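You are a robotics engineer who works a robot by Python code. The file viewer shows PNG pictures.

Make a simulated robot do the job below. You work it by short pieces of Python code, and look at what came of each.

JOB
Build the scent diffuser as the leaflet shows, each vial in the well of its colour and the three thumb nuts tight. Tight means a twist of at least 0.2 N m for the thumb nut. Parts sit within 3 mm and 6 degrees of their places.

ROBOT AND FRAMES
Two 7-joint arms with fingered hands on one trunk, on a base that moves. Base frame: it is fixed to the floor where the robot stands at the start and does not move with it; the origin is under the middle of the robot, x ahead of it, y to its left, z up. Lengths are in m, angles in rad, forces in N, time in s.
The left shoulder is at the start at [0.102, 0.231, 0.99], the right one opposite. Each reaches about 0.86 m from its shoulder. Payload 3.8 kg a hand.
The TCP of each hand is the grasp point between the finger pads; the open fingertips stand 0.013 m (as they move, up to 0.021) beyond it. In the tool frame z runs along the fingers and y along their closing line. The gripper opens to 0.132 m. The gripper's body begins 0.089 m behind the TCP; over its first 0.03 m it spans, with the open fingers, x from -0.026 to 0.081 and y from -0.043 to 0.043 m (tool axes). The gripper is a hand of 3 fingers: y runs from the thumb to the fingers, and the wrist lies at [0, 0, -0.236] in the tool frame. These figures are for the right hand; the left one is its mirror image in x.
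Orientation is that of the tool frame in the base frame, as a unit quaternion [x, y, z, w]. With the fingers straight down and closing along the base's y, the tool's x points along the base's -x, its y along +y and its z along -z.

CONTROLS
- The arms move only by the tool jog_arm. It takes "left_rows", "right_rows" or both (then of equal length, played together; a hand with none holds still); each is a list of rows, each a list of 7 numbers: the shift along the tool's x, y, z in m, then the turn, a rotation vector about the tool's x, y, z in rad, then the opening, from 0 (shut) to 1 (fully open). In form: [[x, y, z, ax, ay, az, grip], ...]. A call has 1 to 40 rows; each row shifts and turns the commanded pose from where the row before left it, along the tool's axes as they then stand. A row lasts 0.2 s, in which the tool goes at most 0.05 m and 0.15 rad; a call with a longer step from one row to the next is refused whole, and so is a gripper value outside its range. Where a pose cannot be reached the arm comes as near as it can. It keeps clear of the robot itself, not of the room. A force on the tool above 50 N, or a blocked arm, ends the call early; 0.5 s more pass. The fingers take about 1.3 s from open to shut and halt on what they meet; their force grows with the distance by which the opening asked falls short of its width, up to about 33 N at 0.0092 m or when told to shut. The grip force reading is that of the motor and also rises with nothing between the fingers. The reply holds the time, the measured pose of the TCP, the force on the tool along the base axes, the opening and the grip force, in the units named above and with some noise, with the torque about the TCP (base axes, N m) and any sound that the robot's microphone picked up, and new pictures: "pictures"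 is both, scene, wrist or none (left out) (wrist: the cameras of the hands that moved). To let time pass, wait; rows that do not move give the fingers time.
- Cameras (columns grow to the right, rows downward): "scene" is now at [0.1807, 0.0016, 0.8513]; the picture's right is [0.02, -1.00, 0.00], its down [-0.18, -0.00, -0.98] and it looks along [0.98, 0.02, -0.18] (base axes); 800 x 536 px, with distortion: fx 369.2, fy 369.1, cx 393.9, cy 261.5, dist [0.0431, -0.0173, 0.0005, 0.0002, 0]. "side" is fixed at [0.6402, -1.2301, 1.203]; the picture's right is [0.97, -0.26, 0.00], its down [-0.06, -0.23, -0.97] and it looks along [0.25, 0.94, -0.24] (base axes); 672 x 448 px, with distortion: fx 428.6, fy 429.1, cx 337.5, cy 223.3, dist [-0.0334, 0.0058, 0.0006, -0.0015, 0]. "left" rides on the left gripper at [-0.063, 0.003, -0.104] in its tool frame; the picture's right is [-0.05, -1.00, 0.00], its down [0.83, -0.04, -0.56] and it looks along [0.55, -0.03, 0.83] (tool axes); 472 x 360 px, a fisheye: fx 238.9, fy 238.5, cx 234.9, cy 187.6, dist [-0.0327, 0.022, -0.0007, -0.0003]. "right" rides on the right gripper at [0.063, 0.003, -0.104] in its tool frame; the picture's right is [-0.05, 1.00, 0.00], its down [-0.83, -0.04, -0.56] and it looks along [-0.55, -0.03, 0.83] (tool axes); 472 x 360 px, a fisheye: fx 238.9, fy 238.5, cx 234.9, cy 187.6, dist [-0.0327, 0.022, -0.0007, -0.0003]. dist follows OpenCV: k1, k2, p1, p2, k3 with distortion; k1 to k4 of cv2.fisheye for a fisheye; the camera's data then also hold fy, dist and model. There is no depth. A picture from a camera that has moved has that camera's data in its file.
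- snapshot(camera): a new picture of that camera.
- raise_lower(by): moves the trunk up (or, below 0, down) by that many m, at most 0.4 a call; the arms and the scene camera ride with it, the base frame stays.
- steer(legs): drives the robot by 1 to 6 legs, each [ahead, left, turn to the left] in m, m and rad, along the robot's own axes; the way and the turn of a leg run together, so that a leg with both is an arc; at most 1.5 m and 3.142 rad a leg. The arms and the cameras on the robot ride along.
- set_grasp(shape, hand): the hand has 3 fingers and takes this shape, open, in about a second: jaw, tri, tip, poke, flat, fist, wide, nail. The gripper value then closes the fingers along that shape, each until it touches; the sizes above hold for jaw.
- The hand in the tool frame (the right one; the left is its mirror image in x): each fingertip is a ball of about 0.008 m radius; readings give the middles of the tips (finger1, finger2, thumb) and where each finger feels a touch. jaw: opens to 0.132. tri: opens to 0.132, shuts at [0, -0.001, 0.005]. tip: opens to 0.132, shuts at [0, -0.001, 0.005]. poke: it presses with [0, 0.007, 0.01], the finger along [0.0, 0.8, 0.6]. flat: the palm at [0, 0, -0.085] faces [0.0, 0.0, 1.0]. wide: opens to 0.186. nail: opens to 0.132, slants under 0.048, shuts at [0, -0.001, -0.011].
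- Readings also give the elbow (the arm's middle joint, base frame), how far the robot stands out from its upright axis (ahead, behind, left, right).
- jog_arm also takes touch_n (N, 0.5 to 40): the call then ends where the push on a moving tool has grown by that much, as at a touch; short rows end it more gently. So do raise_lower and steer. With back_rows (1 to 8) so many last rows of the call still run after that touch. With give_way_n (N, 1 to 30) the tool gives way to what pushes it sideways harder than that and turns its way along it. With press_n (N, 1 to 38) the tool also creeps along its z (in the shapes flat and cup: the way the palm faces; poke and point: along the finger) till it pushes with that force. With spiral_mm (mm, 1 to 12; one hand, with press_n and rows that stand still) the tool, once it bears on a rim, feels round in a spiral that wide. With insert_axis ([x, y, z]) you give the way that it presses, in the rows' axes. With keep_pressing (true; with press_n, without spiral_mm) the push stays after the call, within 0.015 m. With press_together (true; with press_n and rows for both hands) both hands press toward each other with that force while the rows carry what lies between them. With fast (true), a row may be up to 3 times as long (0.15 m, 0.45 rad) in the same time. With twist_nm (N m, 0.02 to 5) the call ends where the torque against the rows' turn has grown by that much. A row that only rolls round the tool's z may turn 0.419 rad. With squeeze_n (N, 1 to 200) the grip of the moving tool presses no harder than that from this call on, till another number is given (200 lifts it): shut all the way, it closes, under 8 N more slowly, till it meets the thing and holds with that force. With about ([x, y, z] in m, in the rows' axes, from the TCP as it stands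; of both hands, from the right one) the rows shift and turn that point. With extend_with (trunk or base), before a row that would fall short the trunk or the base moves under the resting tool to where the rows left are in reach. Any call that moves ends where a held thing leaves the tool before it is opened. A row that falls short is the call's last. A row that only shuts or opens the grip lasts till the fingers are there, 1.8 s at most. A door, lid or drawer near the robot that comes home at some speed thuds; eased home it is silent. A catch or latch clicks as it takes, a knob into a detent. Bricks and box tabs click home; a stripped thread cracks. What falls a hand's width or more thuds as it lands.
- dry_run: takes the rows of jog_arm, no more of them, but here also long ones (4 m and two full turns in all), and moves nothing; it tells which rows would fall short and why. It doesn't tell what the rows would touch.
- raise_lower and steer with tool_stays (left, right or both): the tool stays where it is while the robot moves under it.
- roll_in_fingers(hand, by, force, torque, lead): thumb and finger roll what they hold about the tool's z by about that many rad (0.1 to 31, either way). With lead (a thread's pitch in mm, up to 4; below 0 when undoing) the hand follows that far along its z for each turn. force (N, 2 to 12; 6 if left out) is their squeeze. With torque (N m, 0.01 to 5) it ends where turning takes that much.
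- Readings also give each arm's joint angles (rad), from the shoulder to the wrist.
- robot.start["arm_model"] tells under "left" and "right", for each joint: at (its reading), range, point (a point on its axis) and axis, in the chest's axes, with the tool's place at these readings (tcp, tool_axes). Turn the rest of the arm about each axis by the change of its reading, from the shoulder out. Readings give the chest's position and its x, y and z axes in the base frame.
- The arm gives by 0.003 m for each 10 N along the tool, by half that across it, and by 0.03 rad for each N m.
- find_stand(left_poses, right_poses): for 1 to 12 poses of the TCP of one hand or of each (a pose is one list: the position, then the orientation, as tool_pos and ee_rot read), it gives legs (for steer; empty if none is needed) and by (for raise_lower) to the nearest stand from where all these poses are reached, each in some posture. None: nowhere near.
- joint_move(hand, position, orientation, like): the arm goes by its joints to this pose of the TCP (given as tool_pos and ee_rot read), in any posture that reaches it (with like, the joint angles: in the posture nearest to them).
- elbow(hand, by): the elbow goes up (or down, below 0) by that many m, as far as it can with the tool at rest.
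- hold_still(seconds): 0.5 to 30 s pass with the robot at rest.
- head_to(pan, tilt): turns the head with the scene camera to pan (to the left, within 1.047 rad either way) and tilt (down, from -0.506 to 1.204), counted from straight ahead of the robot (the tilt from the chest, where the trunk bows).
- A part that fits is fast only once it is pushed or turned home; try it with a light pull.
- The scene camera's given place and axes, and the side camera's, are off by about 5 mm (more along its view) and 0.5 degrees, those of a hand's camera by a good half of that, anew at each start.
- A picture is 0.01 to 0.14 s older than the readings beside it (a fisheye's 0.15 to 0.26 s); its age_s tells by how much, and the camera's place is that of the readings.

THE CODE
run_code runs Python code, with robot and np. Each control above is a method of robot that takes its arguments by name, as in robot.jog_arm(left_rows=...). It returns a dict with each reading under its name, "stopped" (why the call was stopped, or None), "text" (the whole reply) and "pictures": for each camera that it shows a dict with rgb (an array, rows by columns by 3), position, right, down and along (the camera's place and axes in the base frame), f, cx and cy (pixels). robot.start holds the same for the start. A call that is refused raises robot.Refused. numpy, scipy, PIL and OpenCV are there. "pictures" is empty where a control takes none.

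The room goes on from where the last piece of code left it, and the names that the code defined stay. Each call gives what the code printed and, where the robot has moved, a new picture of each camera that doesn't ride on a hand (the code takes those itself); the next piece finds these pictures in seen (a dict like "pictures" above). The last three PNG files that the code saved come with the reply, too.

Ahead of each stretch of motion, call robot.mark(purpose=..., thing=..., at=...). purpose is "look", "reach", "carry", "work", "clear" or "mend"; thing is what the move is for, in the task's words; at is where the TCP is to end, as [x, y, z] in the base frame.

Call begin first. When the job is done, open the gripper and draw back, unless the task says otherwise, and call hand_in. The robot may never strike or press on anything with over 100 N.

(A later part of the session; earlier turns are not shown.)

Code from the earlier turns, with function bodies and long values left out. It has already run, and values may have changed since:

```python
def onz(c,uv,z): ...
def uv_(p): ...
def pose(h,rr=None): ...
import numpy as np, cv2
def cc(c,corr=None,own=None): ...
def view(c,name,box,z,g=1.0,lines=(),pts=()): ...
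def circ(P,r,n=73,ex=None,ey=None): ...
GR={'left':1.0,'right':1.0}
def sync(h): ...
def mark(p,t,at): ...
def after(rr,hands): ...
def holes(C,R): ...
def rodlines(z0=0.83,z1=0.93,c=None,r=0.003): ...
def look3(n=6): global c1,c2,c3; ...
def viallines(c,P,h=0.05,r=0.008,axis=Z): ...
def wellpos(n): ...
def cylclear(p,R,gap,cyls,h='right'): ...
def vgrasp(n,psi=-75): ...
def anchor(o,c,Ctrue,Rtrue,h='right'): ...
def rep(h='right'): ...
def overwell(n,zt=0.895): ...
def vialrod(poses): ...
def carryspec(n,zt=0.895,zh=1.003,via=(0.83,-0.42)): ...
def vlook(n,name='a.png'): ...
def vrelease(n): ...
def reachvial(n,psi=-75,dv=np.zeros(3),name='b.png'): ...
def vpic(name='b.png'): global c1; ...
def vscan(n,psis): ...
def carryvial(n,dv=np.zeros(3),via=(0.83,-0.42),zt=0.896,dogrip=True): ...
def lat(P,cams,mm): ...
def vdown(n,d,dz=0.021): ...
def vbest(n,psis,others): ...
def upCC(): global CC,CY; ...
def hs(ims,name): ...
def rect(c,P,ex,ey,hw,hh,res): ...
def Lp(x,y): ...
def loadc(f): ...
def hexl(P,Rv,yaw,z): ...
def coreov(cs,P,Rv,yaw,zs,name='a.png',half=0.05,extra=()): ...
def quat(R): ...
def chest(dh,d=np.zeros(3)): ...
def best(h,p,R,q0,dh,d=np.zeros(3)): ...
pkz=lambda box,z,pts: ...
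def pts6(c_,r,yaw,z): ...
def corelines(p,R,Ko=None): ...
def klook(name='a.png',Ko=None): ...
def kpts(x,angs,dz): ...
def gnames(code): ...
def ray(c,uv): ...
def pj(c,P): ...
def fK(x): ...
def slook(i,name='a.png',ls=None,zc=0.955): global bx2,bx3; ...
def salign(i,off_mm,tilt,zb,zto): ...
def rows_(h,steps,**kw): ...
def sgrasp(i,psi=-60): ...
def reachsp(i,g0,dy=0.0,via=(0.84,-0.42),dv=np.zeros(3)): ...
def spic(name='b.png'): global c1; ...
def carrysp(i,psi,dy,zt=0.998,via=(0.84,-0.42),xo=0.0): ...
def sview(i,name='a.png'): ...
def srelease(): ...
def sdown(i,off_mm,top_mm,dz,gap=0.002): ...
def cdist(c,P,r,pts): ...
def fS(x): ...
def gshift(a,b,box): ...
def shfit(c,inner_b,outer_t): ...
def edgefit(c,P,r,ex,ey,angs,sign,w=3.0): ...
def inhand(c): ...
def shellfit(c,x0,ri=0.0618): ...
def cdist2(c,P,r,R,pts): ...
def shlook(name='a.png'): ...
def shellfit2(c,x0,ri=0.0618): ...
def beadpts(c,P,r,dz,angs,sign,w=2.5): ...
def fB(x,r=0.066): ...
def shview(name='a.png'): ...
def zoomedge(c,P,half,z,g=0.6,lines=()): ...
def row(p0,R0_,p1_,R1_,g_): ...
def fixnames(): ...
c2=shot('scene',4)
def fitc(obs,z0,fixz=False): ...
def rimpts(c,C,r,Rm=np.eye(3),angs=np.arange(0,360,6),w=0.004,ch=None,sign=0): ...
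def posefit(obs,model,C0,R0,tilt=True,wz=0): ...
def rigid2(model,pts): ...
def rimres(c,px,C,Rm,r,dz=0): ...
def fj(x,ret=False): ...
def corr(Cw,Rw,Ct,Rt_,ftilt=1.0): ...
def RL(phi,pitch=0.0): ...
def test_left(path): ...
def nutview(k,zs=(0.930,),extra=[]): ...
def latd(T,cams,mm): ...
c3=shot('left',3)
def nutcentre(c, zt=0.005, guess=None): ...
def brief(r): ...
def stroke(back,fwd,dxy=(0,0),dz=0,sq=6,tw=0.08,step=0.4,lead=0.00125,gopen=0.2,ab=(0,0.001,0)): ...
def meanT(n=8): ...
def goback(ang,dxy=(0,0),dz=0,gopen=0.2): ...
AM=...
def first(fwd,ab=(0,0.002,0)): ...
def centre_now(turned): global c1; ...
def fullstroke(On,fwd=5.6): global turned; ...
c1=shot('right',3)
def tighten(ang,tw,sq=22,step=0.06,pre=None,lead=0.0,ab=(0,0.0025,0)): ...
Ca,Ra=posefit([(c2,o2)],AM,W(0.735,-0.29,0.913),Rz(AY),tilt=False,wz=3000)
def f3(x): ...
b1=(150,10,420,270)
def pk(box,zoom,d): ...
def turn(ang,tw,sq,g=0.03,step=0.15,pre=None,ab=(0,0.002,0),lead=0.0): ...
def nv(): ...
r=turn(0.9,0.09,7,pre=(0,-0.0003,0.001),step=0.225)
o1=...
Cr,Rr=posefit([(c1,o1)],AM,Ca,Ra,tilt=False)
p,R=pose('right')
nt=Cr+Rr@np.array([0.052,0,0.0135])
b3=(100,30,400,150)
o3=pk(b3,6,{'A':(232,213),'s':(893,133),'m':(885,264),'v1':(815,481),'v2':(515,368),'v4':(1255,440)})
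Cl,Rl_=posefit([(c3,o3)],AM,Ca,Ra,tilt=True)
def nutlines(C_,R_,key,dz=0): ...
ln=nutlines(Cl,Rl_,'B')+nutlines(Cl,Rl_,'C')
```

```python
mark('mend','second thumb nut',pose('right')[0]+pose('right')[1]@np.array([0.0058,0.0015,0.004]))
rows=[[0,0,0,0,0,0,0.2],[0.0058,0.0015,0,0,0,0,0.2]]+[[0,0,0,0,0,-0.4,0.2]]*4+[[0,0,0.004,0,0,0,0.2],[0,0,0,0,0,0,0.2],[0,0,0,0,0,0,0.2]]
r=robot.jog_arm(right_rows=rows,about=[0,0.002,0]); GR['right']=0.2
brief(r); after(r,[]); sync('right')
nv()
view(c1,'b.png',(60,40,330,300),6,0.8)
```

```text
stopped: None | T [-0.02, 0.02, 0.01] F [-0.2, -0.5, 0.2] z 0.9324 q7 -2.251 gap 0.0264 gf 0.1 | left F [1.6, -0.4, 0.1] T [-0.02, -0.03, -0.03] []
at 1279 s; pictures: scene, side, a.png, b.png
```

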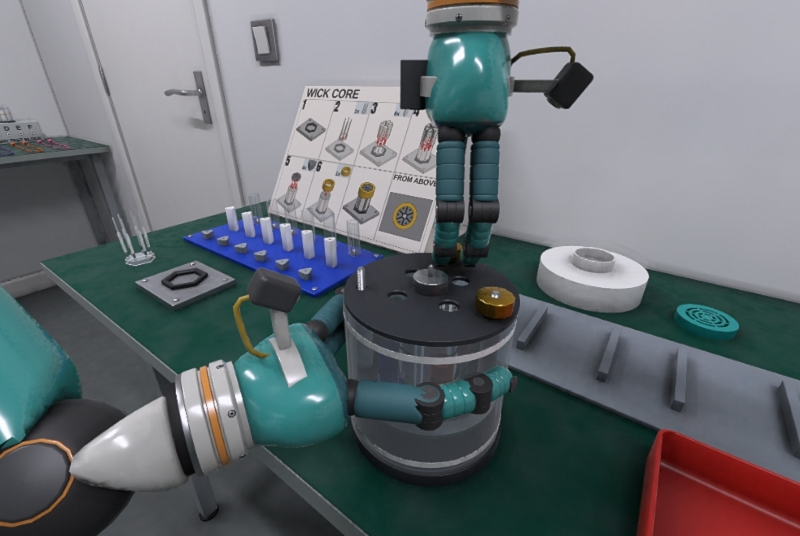

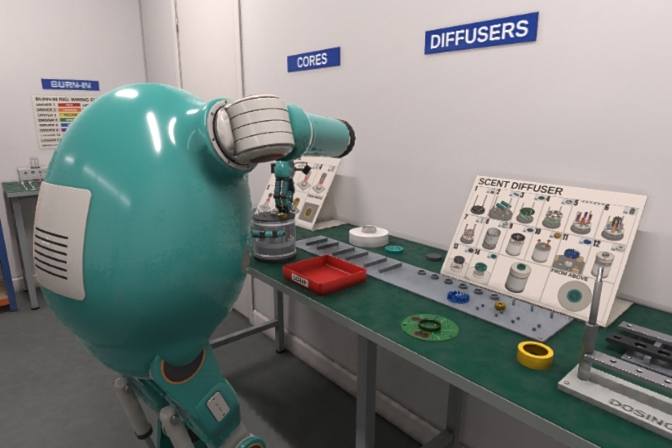

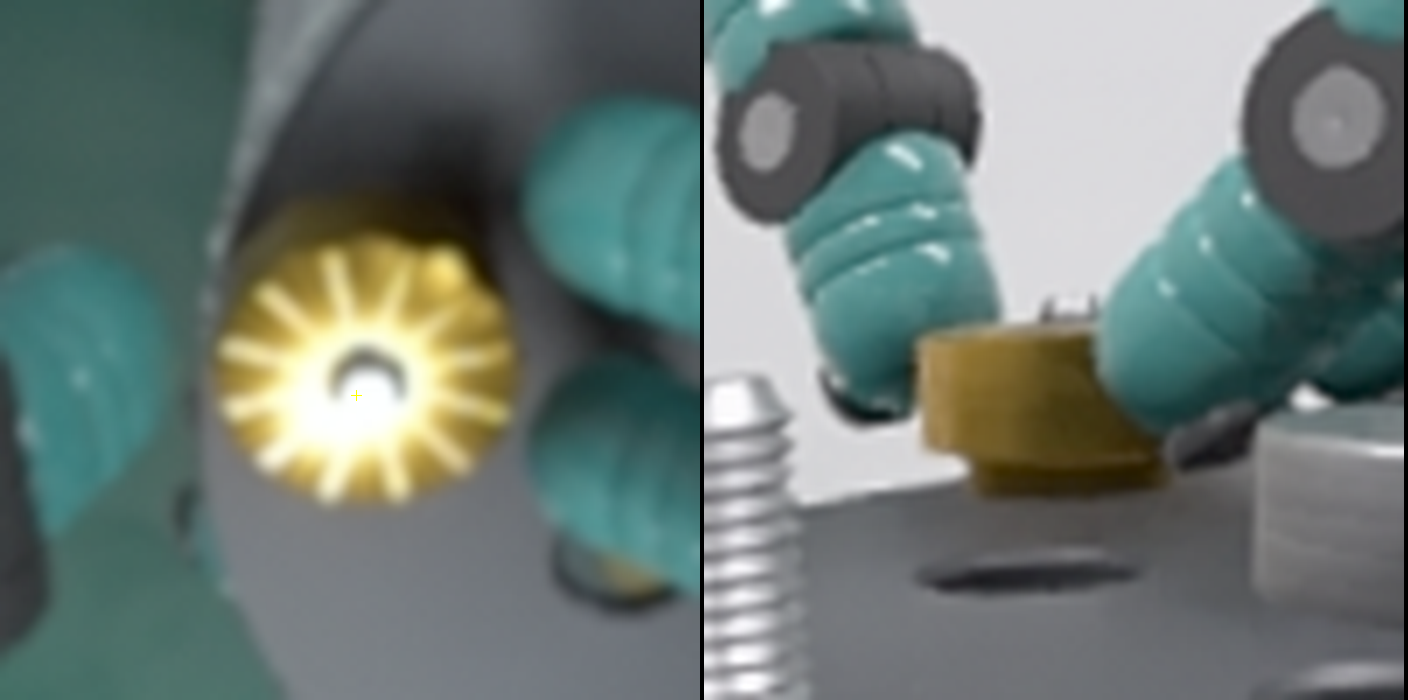

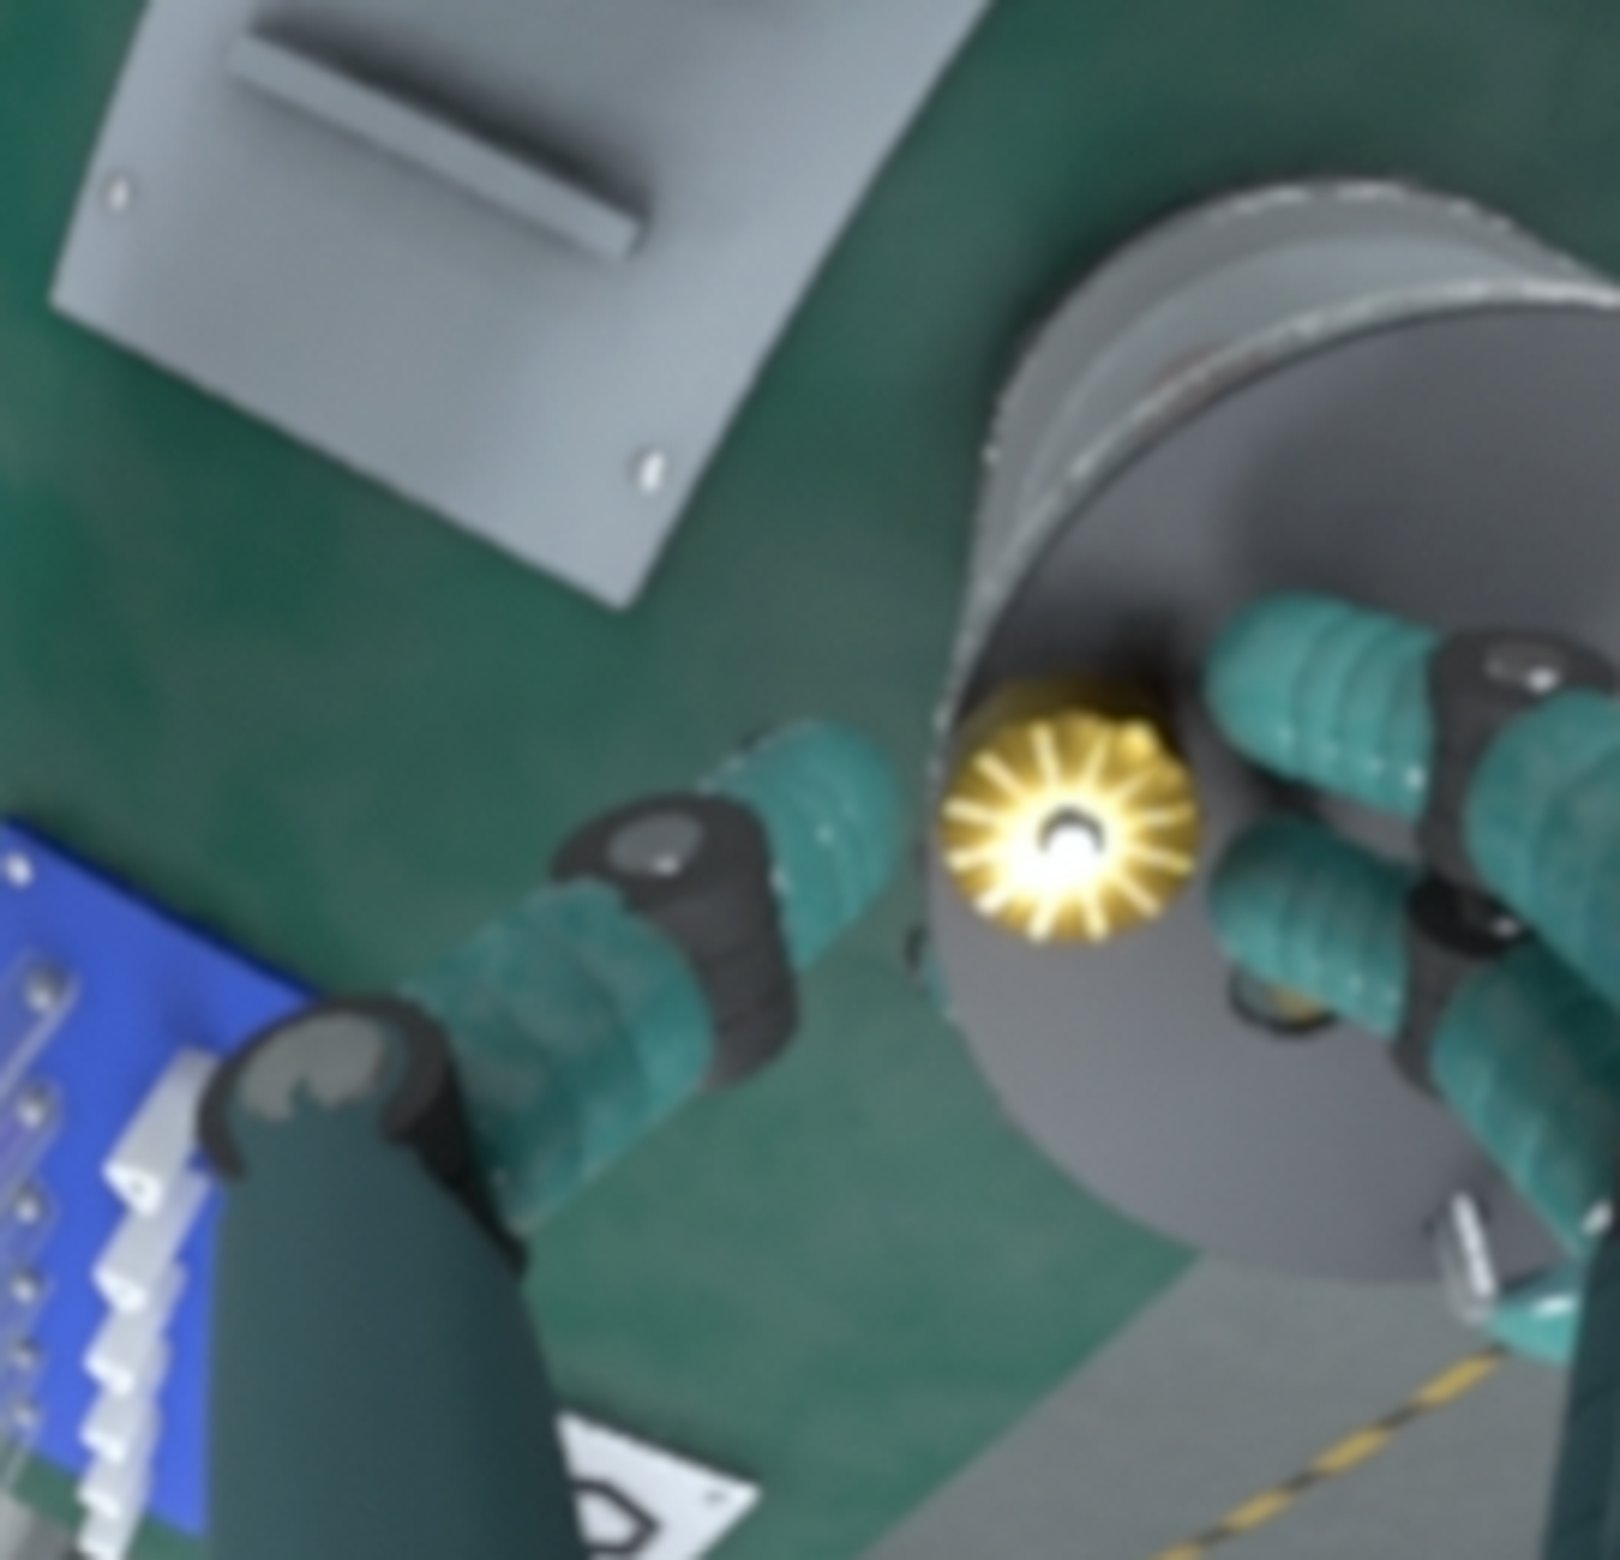

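```python
p,R=pose('right')
P=onz(cc(c1),np.array([238.4,177.9]),p[2]-0.0044).ravel(); On=R.T@(P-p); print(On.round(4))
mark('work','second thumb nut',p+R@np.array([On[0],On[1]-0.002,0.002]))
rows=[[float(On[0]),float(On[1]-0.002),0.002,0,0,0,0.2],[0,0,0,0,0,0,0.03],[0,0,0,0,0,0,0.03],[0,0,0,0,0,0,0.03]]
r=robot.jog_arm(right_rows=rows,squeeze_n=9); GR['right']=0.03
brief(r); after(r,[]); sync('right'); print(r['right_fingertips'],r['right_mean force'],r['left_mean force'])
nv()
```

```text
[-0.0008  0.003   0.0044]
stopped: None | T [0.03, 0.15, -0.01] F [2.8, -1.5, 9.4] z 0.9375 q7 -2.248 gap 0.0088 gf 5.5 | left F [-7.7, 1.9, -0.2] T [-0.02, -0.06, 0.01] []
  * left_touch : [[-0.0107, 0.0631, -0.0263], [0.0117, 0.0639, -0.0253], [-0.0004, -0.0616, -0.027]]
  * right_touch : [None, [-0.0131, 0.0125, 0.011], None]
[[0.0115, 0.0101, 0.0055], [-0.0116, 0.0143, 0.0051], [-0.0001, -0.0111, 0.0044]] [2.23, -1.77, 9.44] [-2.83, 0.83, -0.06]
at 1283 s; pictures: scene, side, a.png
```

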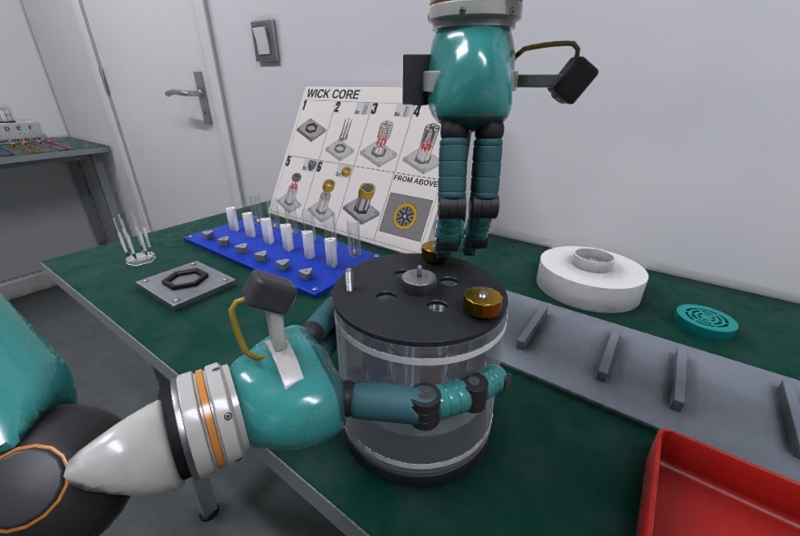

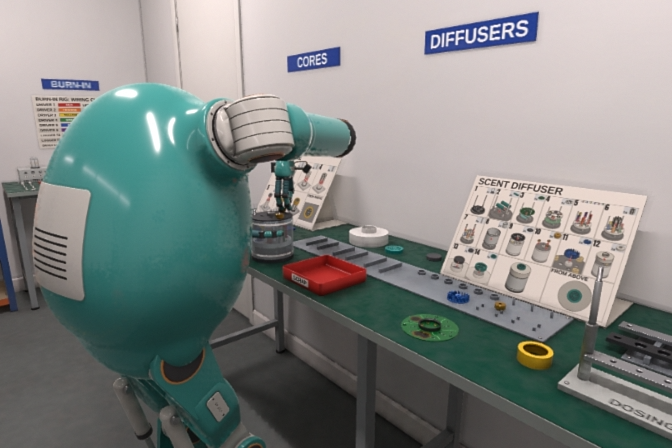

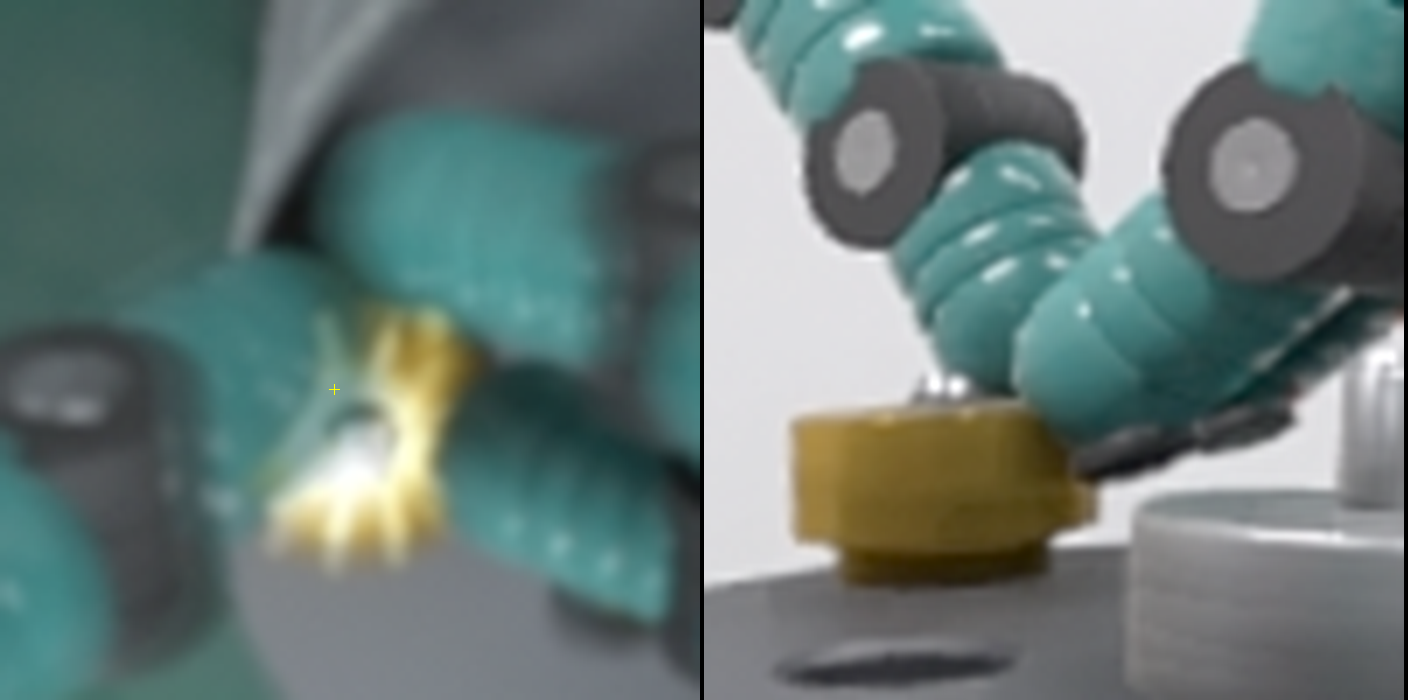

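```python
mark('mend','second thumb nut',pose('right')[0]+[0,0,0.003])
rows=[[0,0,-0.010,0,0,0,0.22],[0,0,0,0,0,0,0.22],[0,0,0,0,0,0,0.22]]
r=robot.jog_arm(right_rows=rows); GR['right']=0.22
brief(r); after(r,[]); sync('right')
for i in range(4):
    r=robot.hold_still(seconds=0.5)
    print(r['left_finger_gap'],r['left_finger_force'],r['left_fingertips'],r.get('left_touch'),r['left_force'],r['left_mean force'],r['left_wrist_torque'],r['left_tool_pos'])
after(r,[])
look3()
view(c1,'a.png',(0,0,472,360),3,0.8)
view(c3,'b.png',(0,0,472,360),3,0.8)
view(c2,'c.png',(200,200,560,500),4,0.7)
```

```text
stopped: None | T [-0.03, 0.0, 0.01] F [0.2, -0.5, -0.2] z 0.9399 q7 -2.246 gap 0.0274 gf 0.1 | left F [-6.2, 1.4, -0.3] T [0.03, -0.09, -0.06] []
  * left_touch : [[-0.0116, 0.064, -0.0243], [0.0119, 0.0643, -0.0239], [-0.0003, -0.0622, -0.0277]]
0.1151 13.4 [[-0.0118, 0.0684, 0.0038], [0.0124, 0.0679, 0.0035], [0.0001, -0.0675, 0.0029]] None [-0.5, 0.9, -0.3] [-2.82, 0.03, -0.03] [0.06, -0.11, 0.09] [0.7908, 0.0487, 0.8733]
0.1151 14.3 [[-0.0118, 0.0684, 0.0038], [0.0124, 0.0679, 0.0035], [0.0001, -0.0675, 0.0029]] [[-0.0125, 0.0653, -0.0061], [0.0119, 0.0647, -0.0059], [0.0003, -0.0619, -0.0289]] [-3.6, -0.7, -0.1] [-3.08, -0.51, -0.06] [0.01, -0.09, 0.01] [0.7909, 0.0484, 0.8731]
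0.1151 13.9 [[-0.0118, 0.0684, 0.0038], [0.0124, 0.0679, 0.0035], [0.0001, -0.0675, 0.0029]] None [-0.6, -0.9, -0.4] [-1.96, -1.06, -0.06] [0.06, -0.13, 0.08] [0.791, 0.0483, 0.873]
0.1151 13.6 [[-0.0118, 0.0684, 0.0038], [0.0124, 0.0679, 0.0035], [0.0001, -0.0675, 0.0029]] [[-0.0125, 0.0651, -0.0064], [0.0118, 0.0651, -0.0064], [0.0001, -0.0616, -0.0286]] [-3.6, -1.1, 0.5] [-2.83, -0.72, 0.0] [0.02, -0.08, -0.03] [0.791, 0.0482, 0.8729]
  * left_touch : [[-0.0125, 0.0651, -0.0064], [0.0118, 0.0651, -0.0064], [0.0001, -0.0616, -0.0286]]
at 1286 s; pictures: scene, side, a.png, b.png, c.png
```

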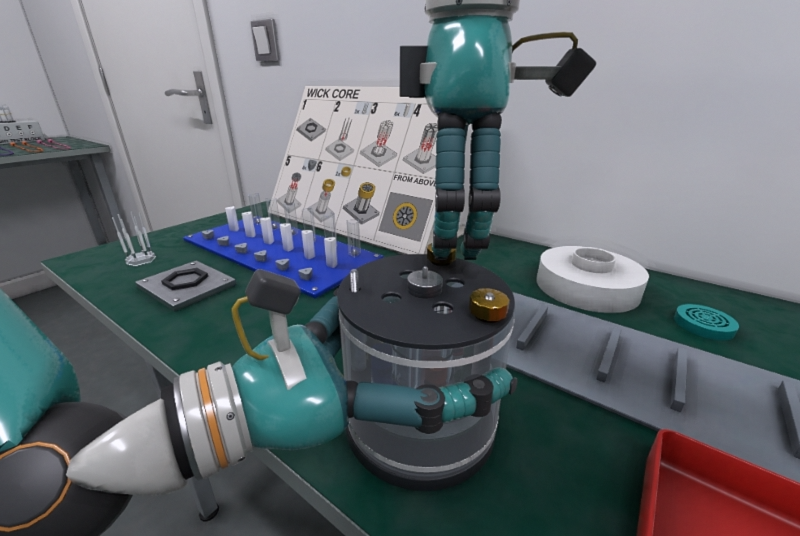

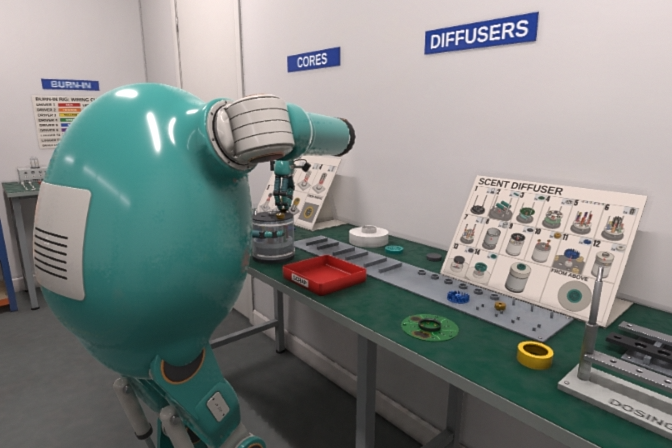

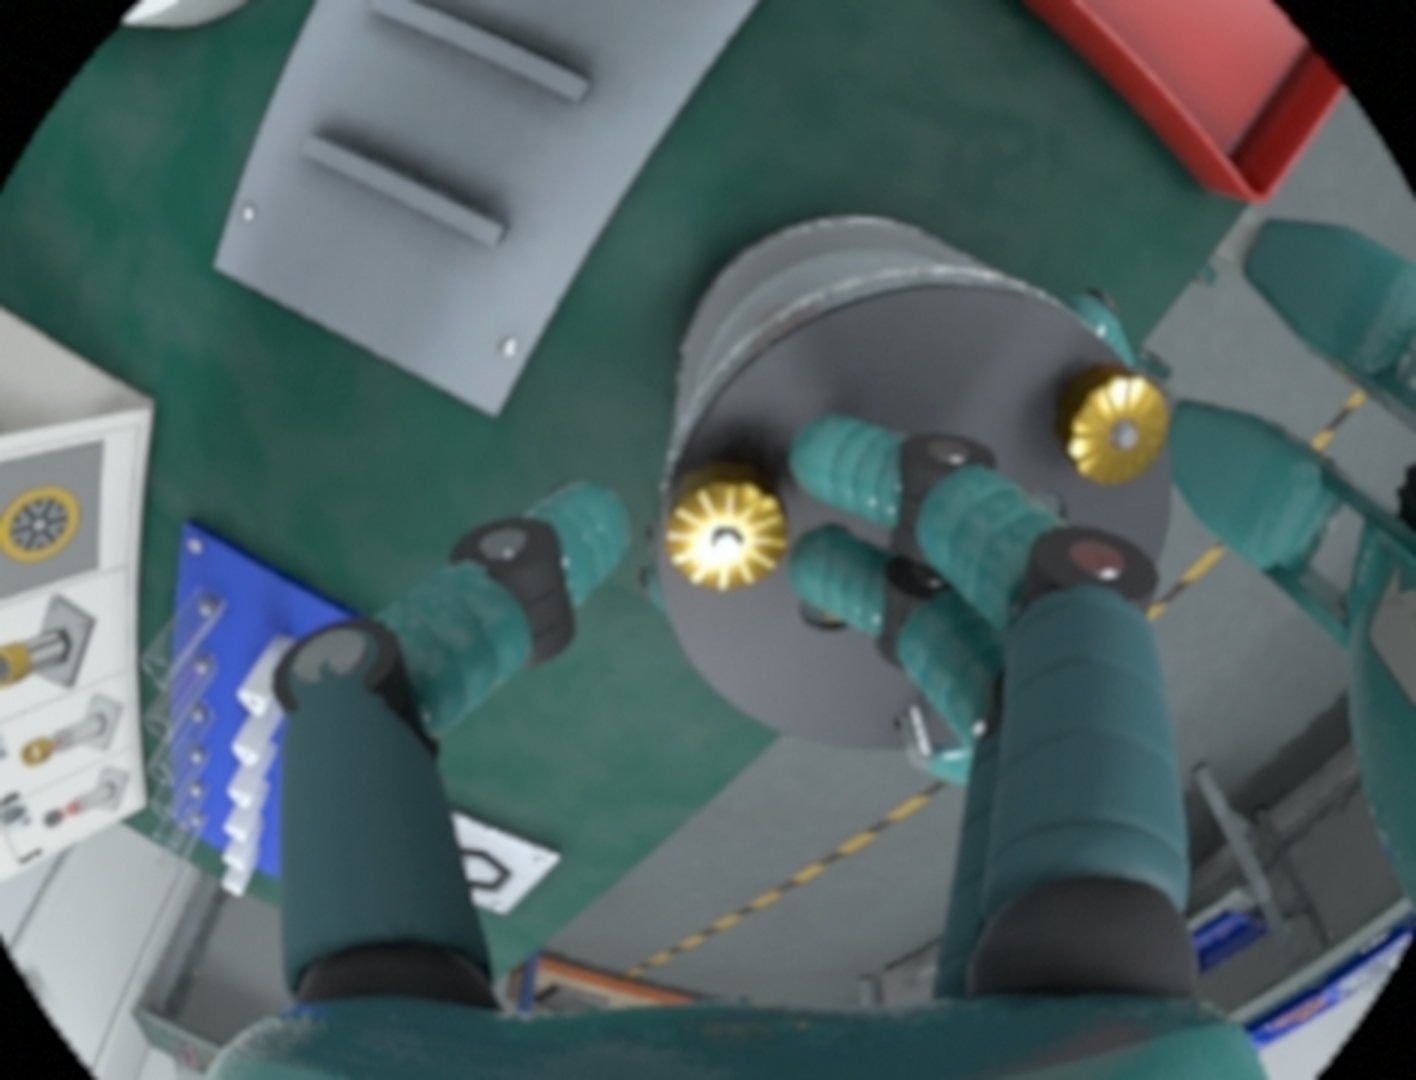

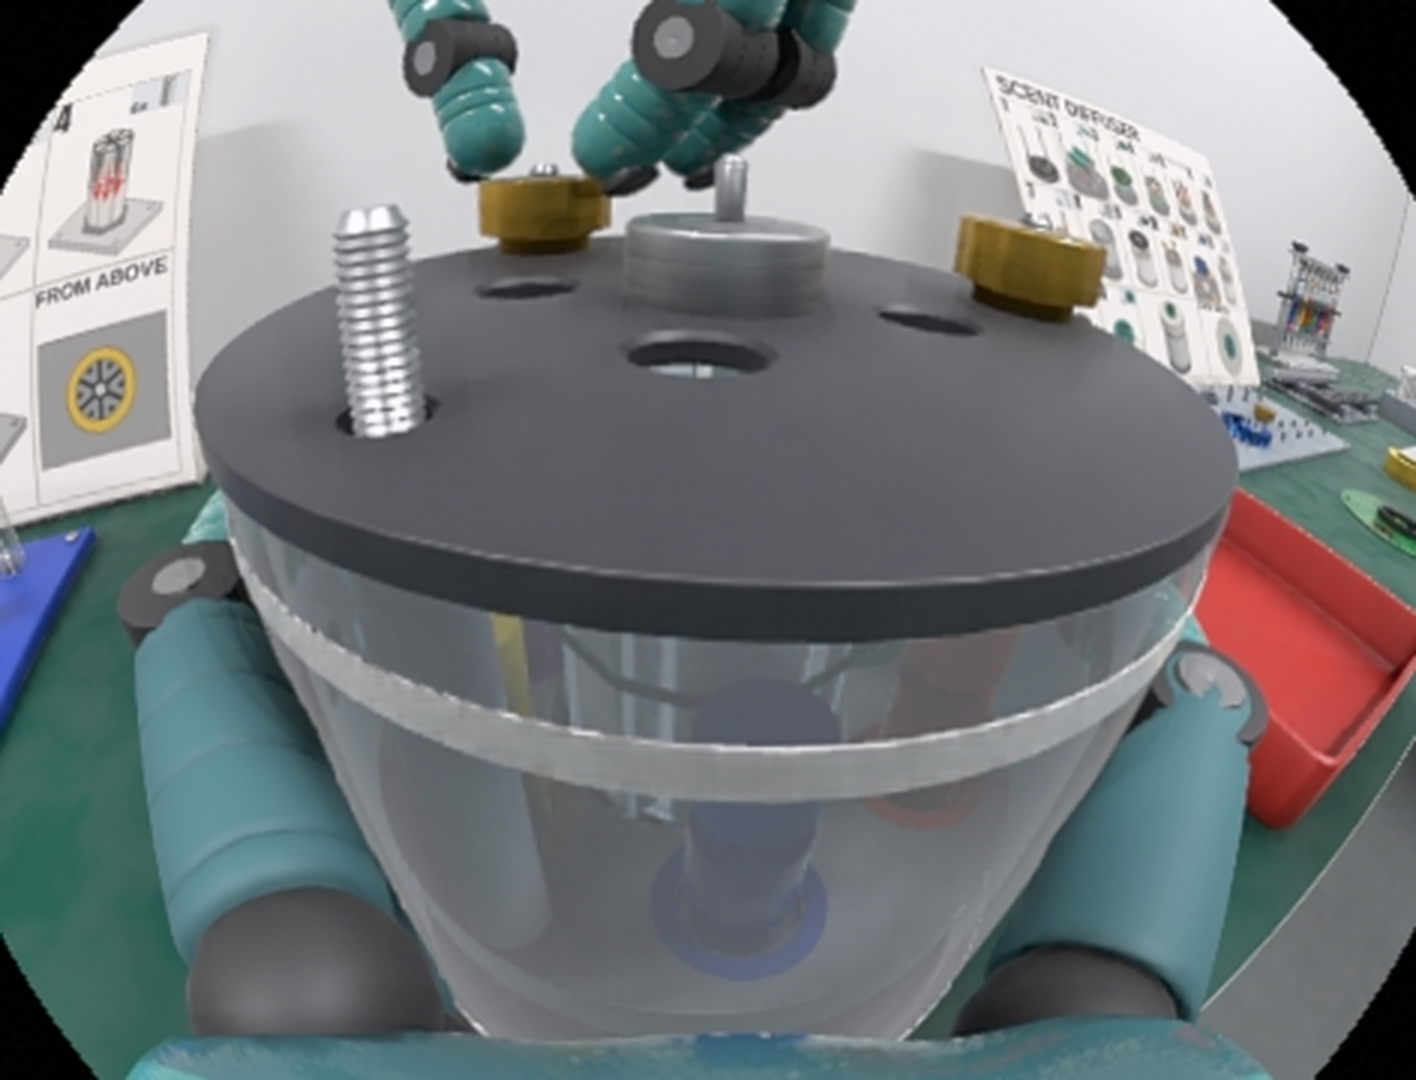

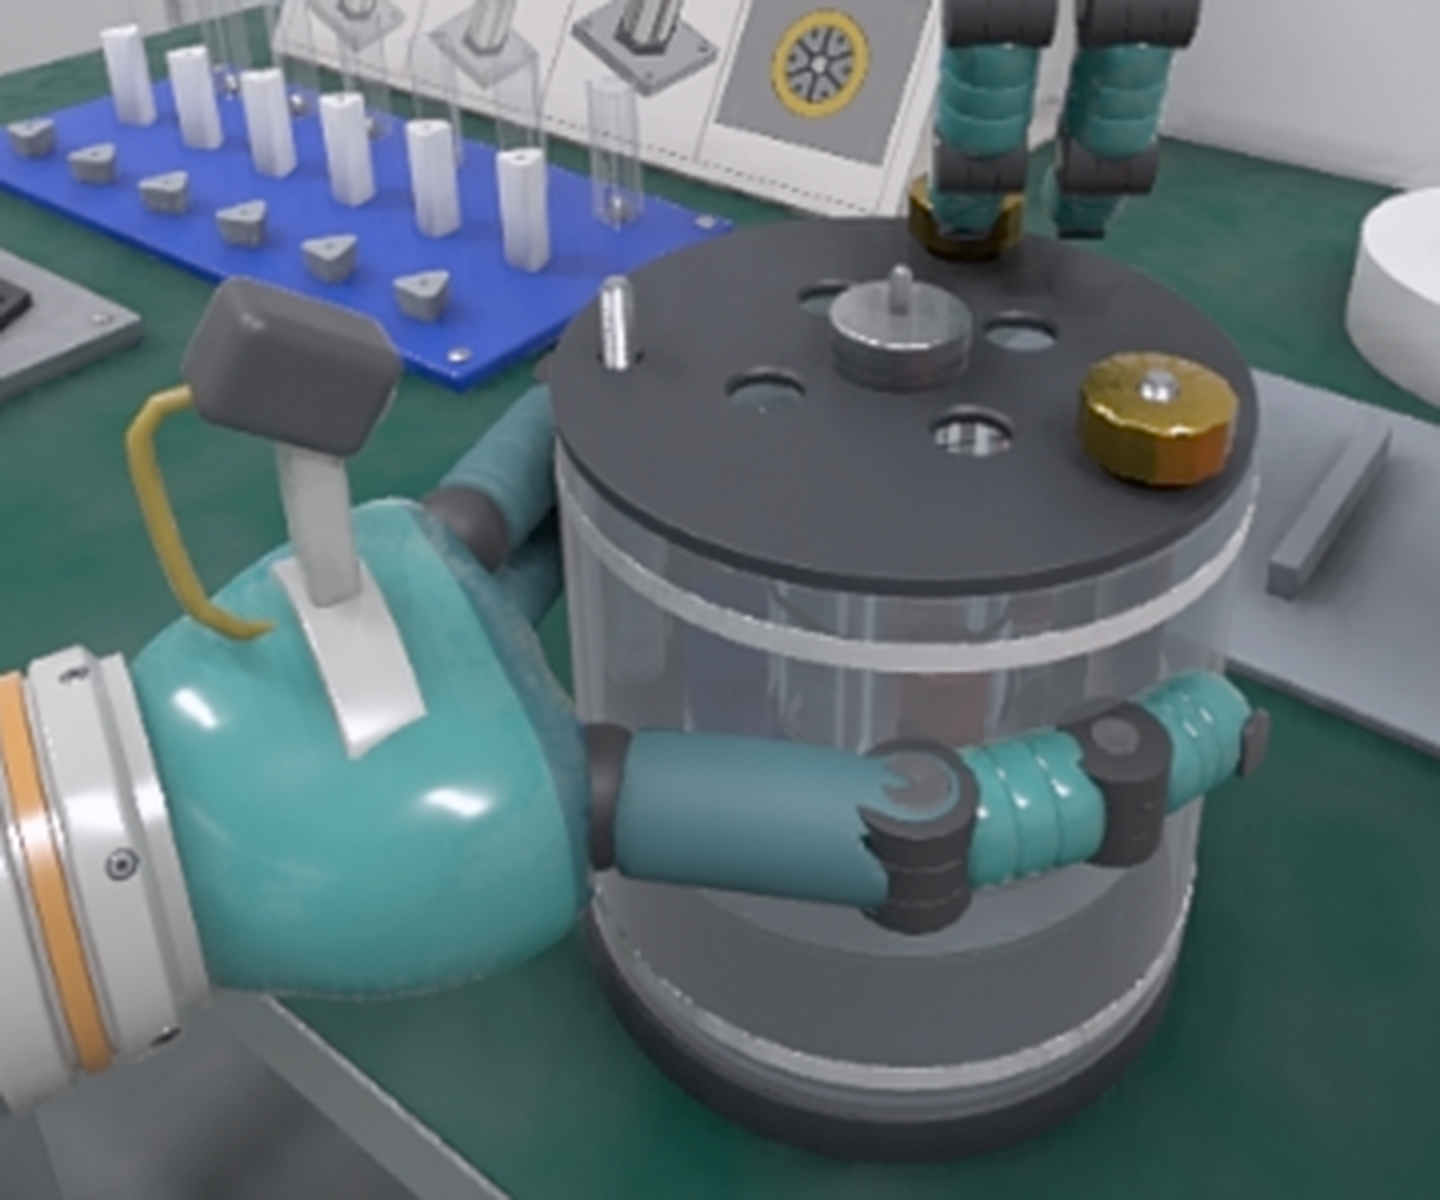

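```python
mark('mend','diffuser shell (steady it)',pose('left')[0])
r=rows_('left',[(np.zeros(3),0.69)]*3)
for i in range(2):
    r=robot.hold_still(seconds=0.5)
    print(r['left_finger_gap'],r['left_finger_force'],r['left_fingertips'],r.get('left_touch'),r['left_force'],r['left_mean force'],r['left_wrist_torque'],r['left_tool_pos'])
after(r,[]); sync('left')
look3()
b1=(200,80,420,280)
view(c1,'a.png',b1,7,0.8)
b3=(60,30,420,170)
view(c3,'b.png',b3,5,0.7)
b2=(330,220,530,340)
view(c2,'c.png',b2,8,0.7)
```

```text
* left_touch : [[-0.0107, 0.0625, -0.0281], [0.0115, 0.0636, -0.0254], [0.0, -0.0625, -0.0227]]
left uv [ 0.7353 -0.2937  0.8737] err mm [-0.9 -1.7 -1.3] mrad [-4. -3. -8.] gap 0.1257 gf 5.9 F [-4.9  0.6  0.1] T [-0.02 -0.09  0.03] q [1.121, 1.03, -1.916, 2.068, 1.887, 1.126, 0.747]
0.129 3.1 [[-0.0124, 0.0781, 0.0024], [0.0117, 0.0744, 0.0037], [-0.0003, -0.0747, 0.0028]] None [0.3, -0.1, 0.0] [-1.27, -0.48, -0.09] [0.01, -0.15, 0.0] [0.7912, 0.047, 0.873]
0.1306 6.4 [[-0.0129, 0.0793, 0.003], [0.0119, 0.0752, 0.0025], [-0.0001, -0.0755, 0.0025]] [None, [0.0116, 0.06, -0.0326], [-0.0002, -0.0598, -0.0272]] [-1.5, -0.4, 0.3] [-1.17, 0.01, 0.01] [-0.02, -0.09, -0.02] [0.791, 0.0466, 0.8729]
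  * left_touch : [None, [0.0116, 0.06, -0.0326], [-0.0002, -0.0598, -0.0272]]
at 1289 s; pictures: scene, side, a.png, b.png, c.png
```

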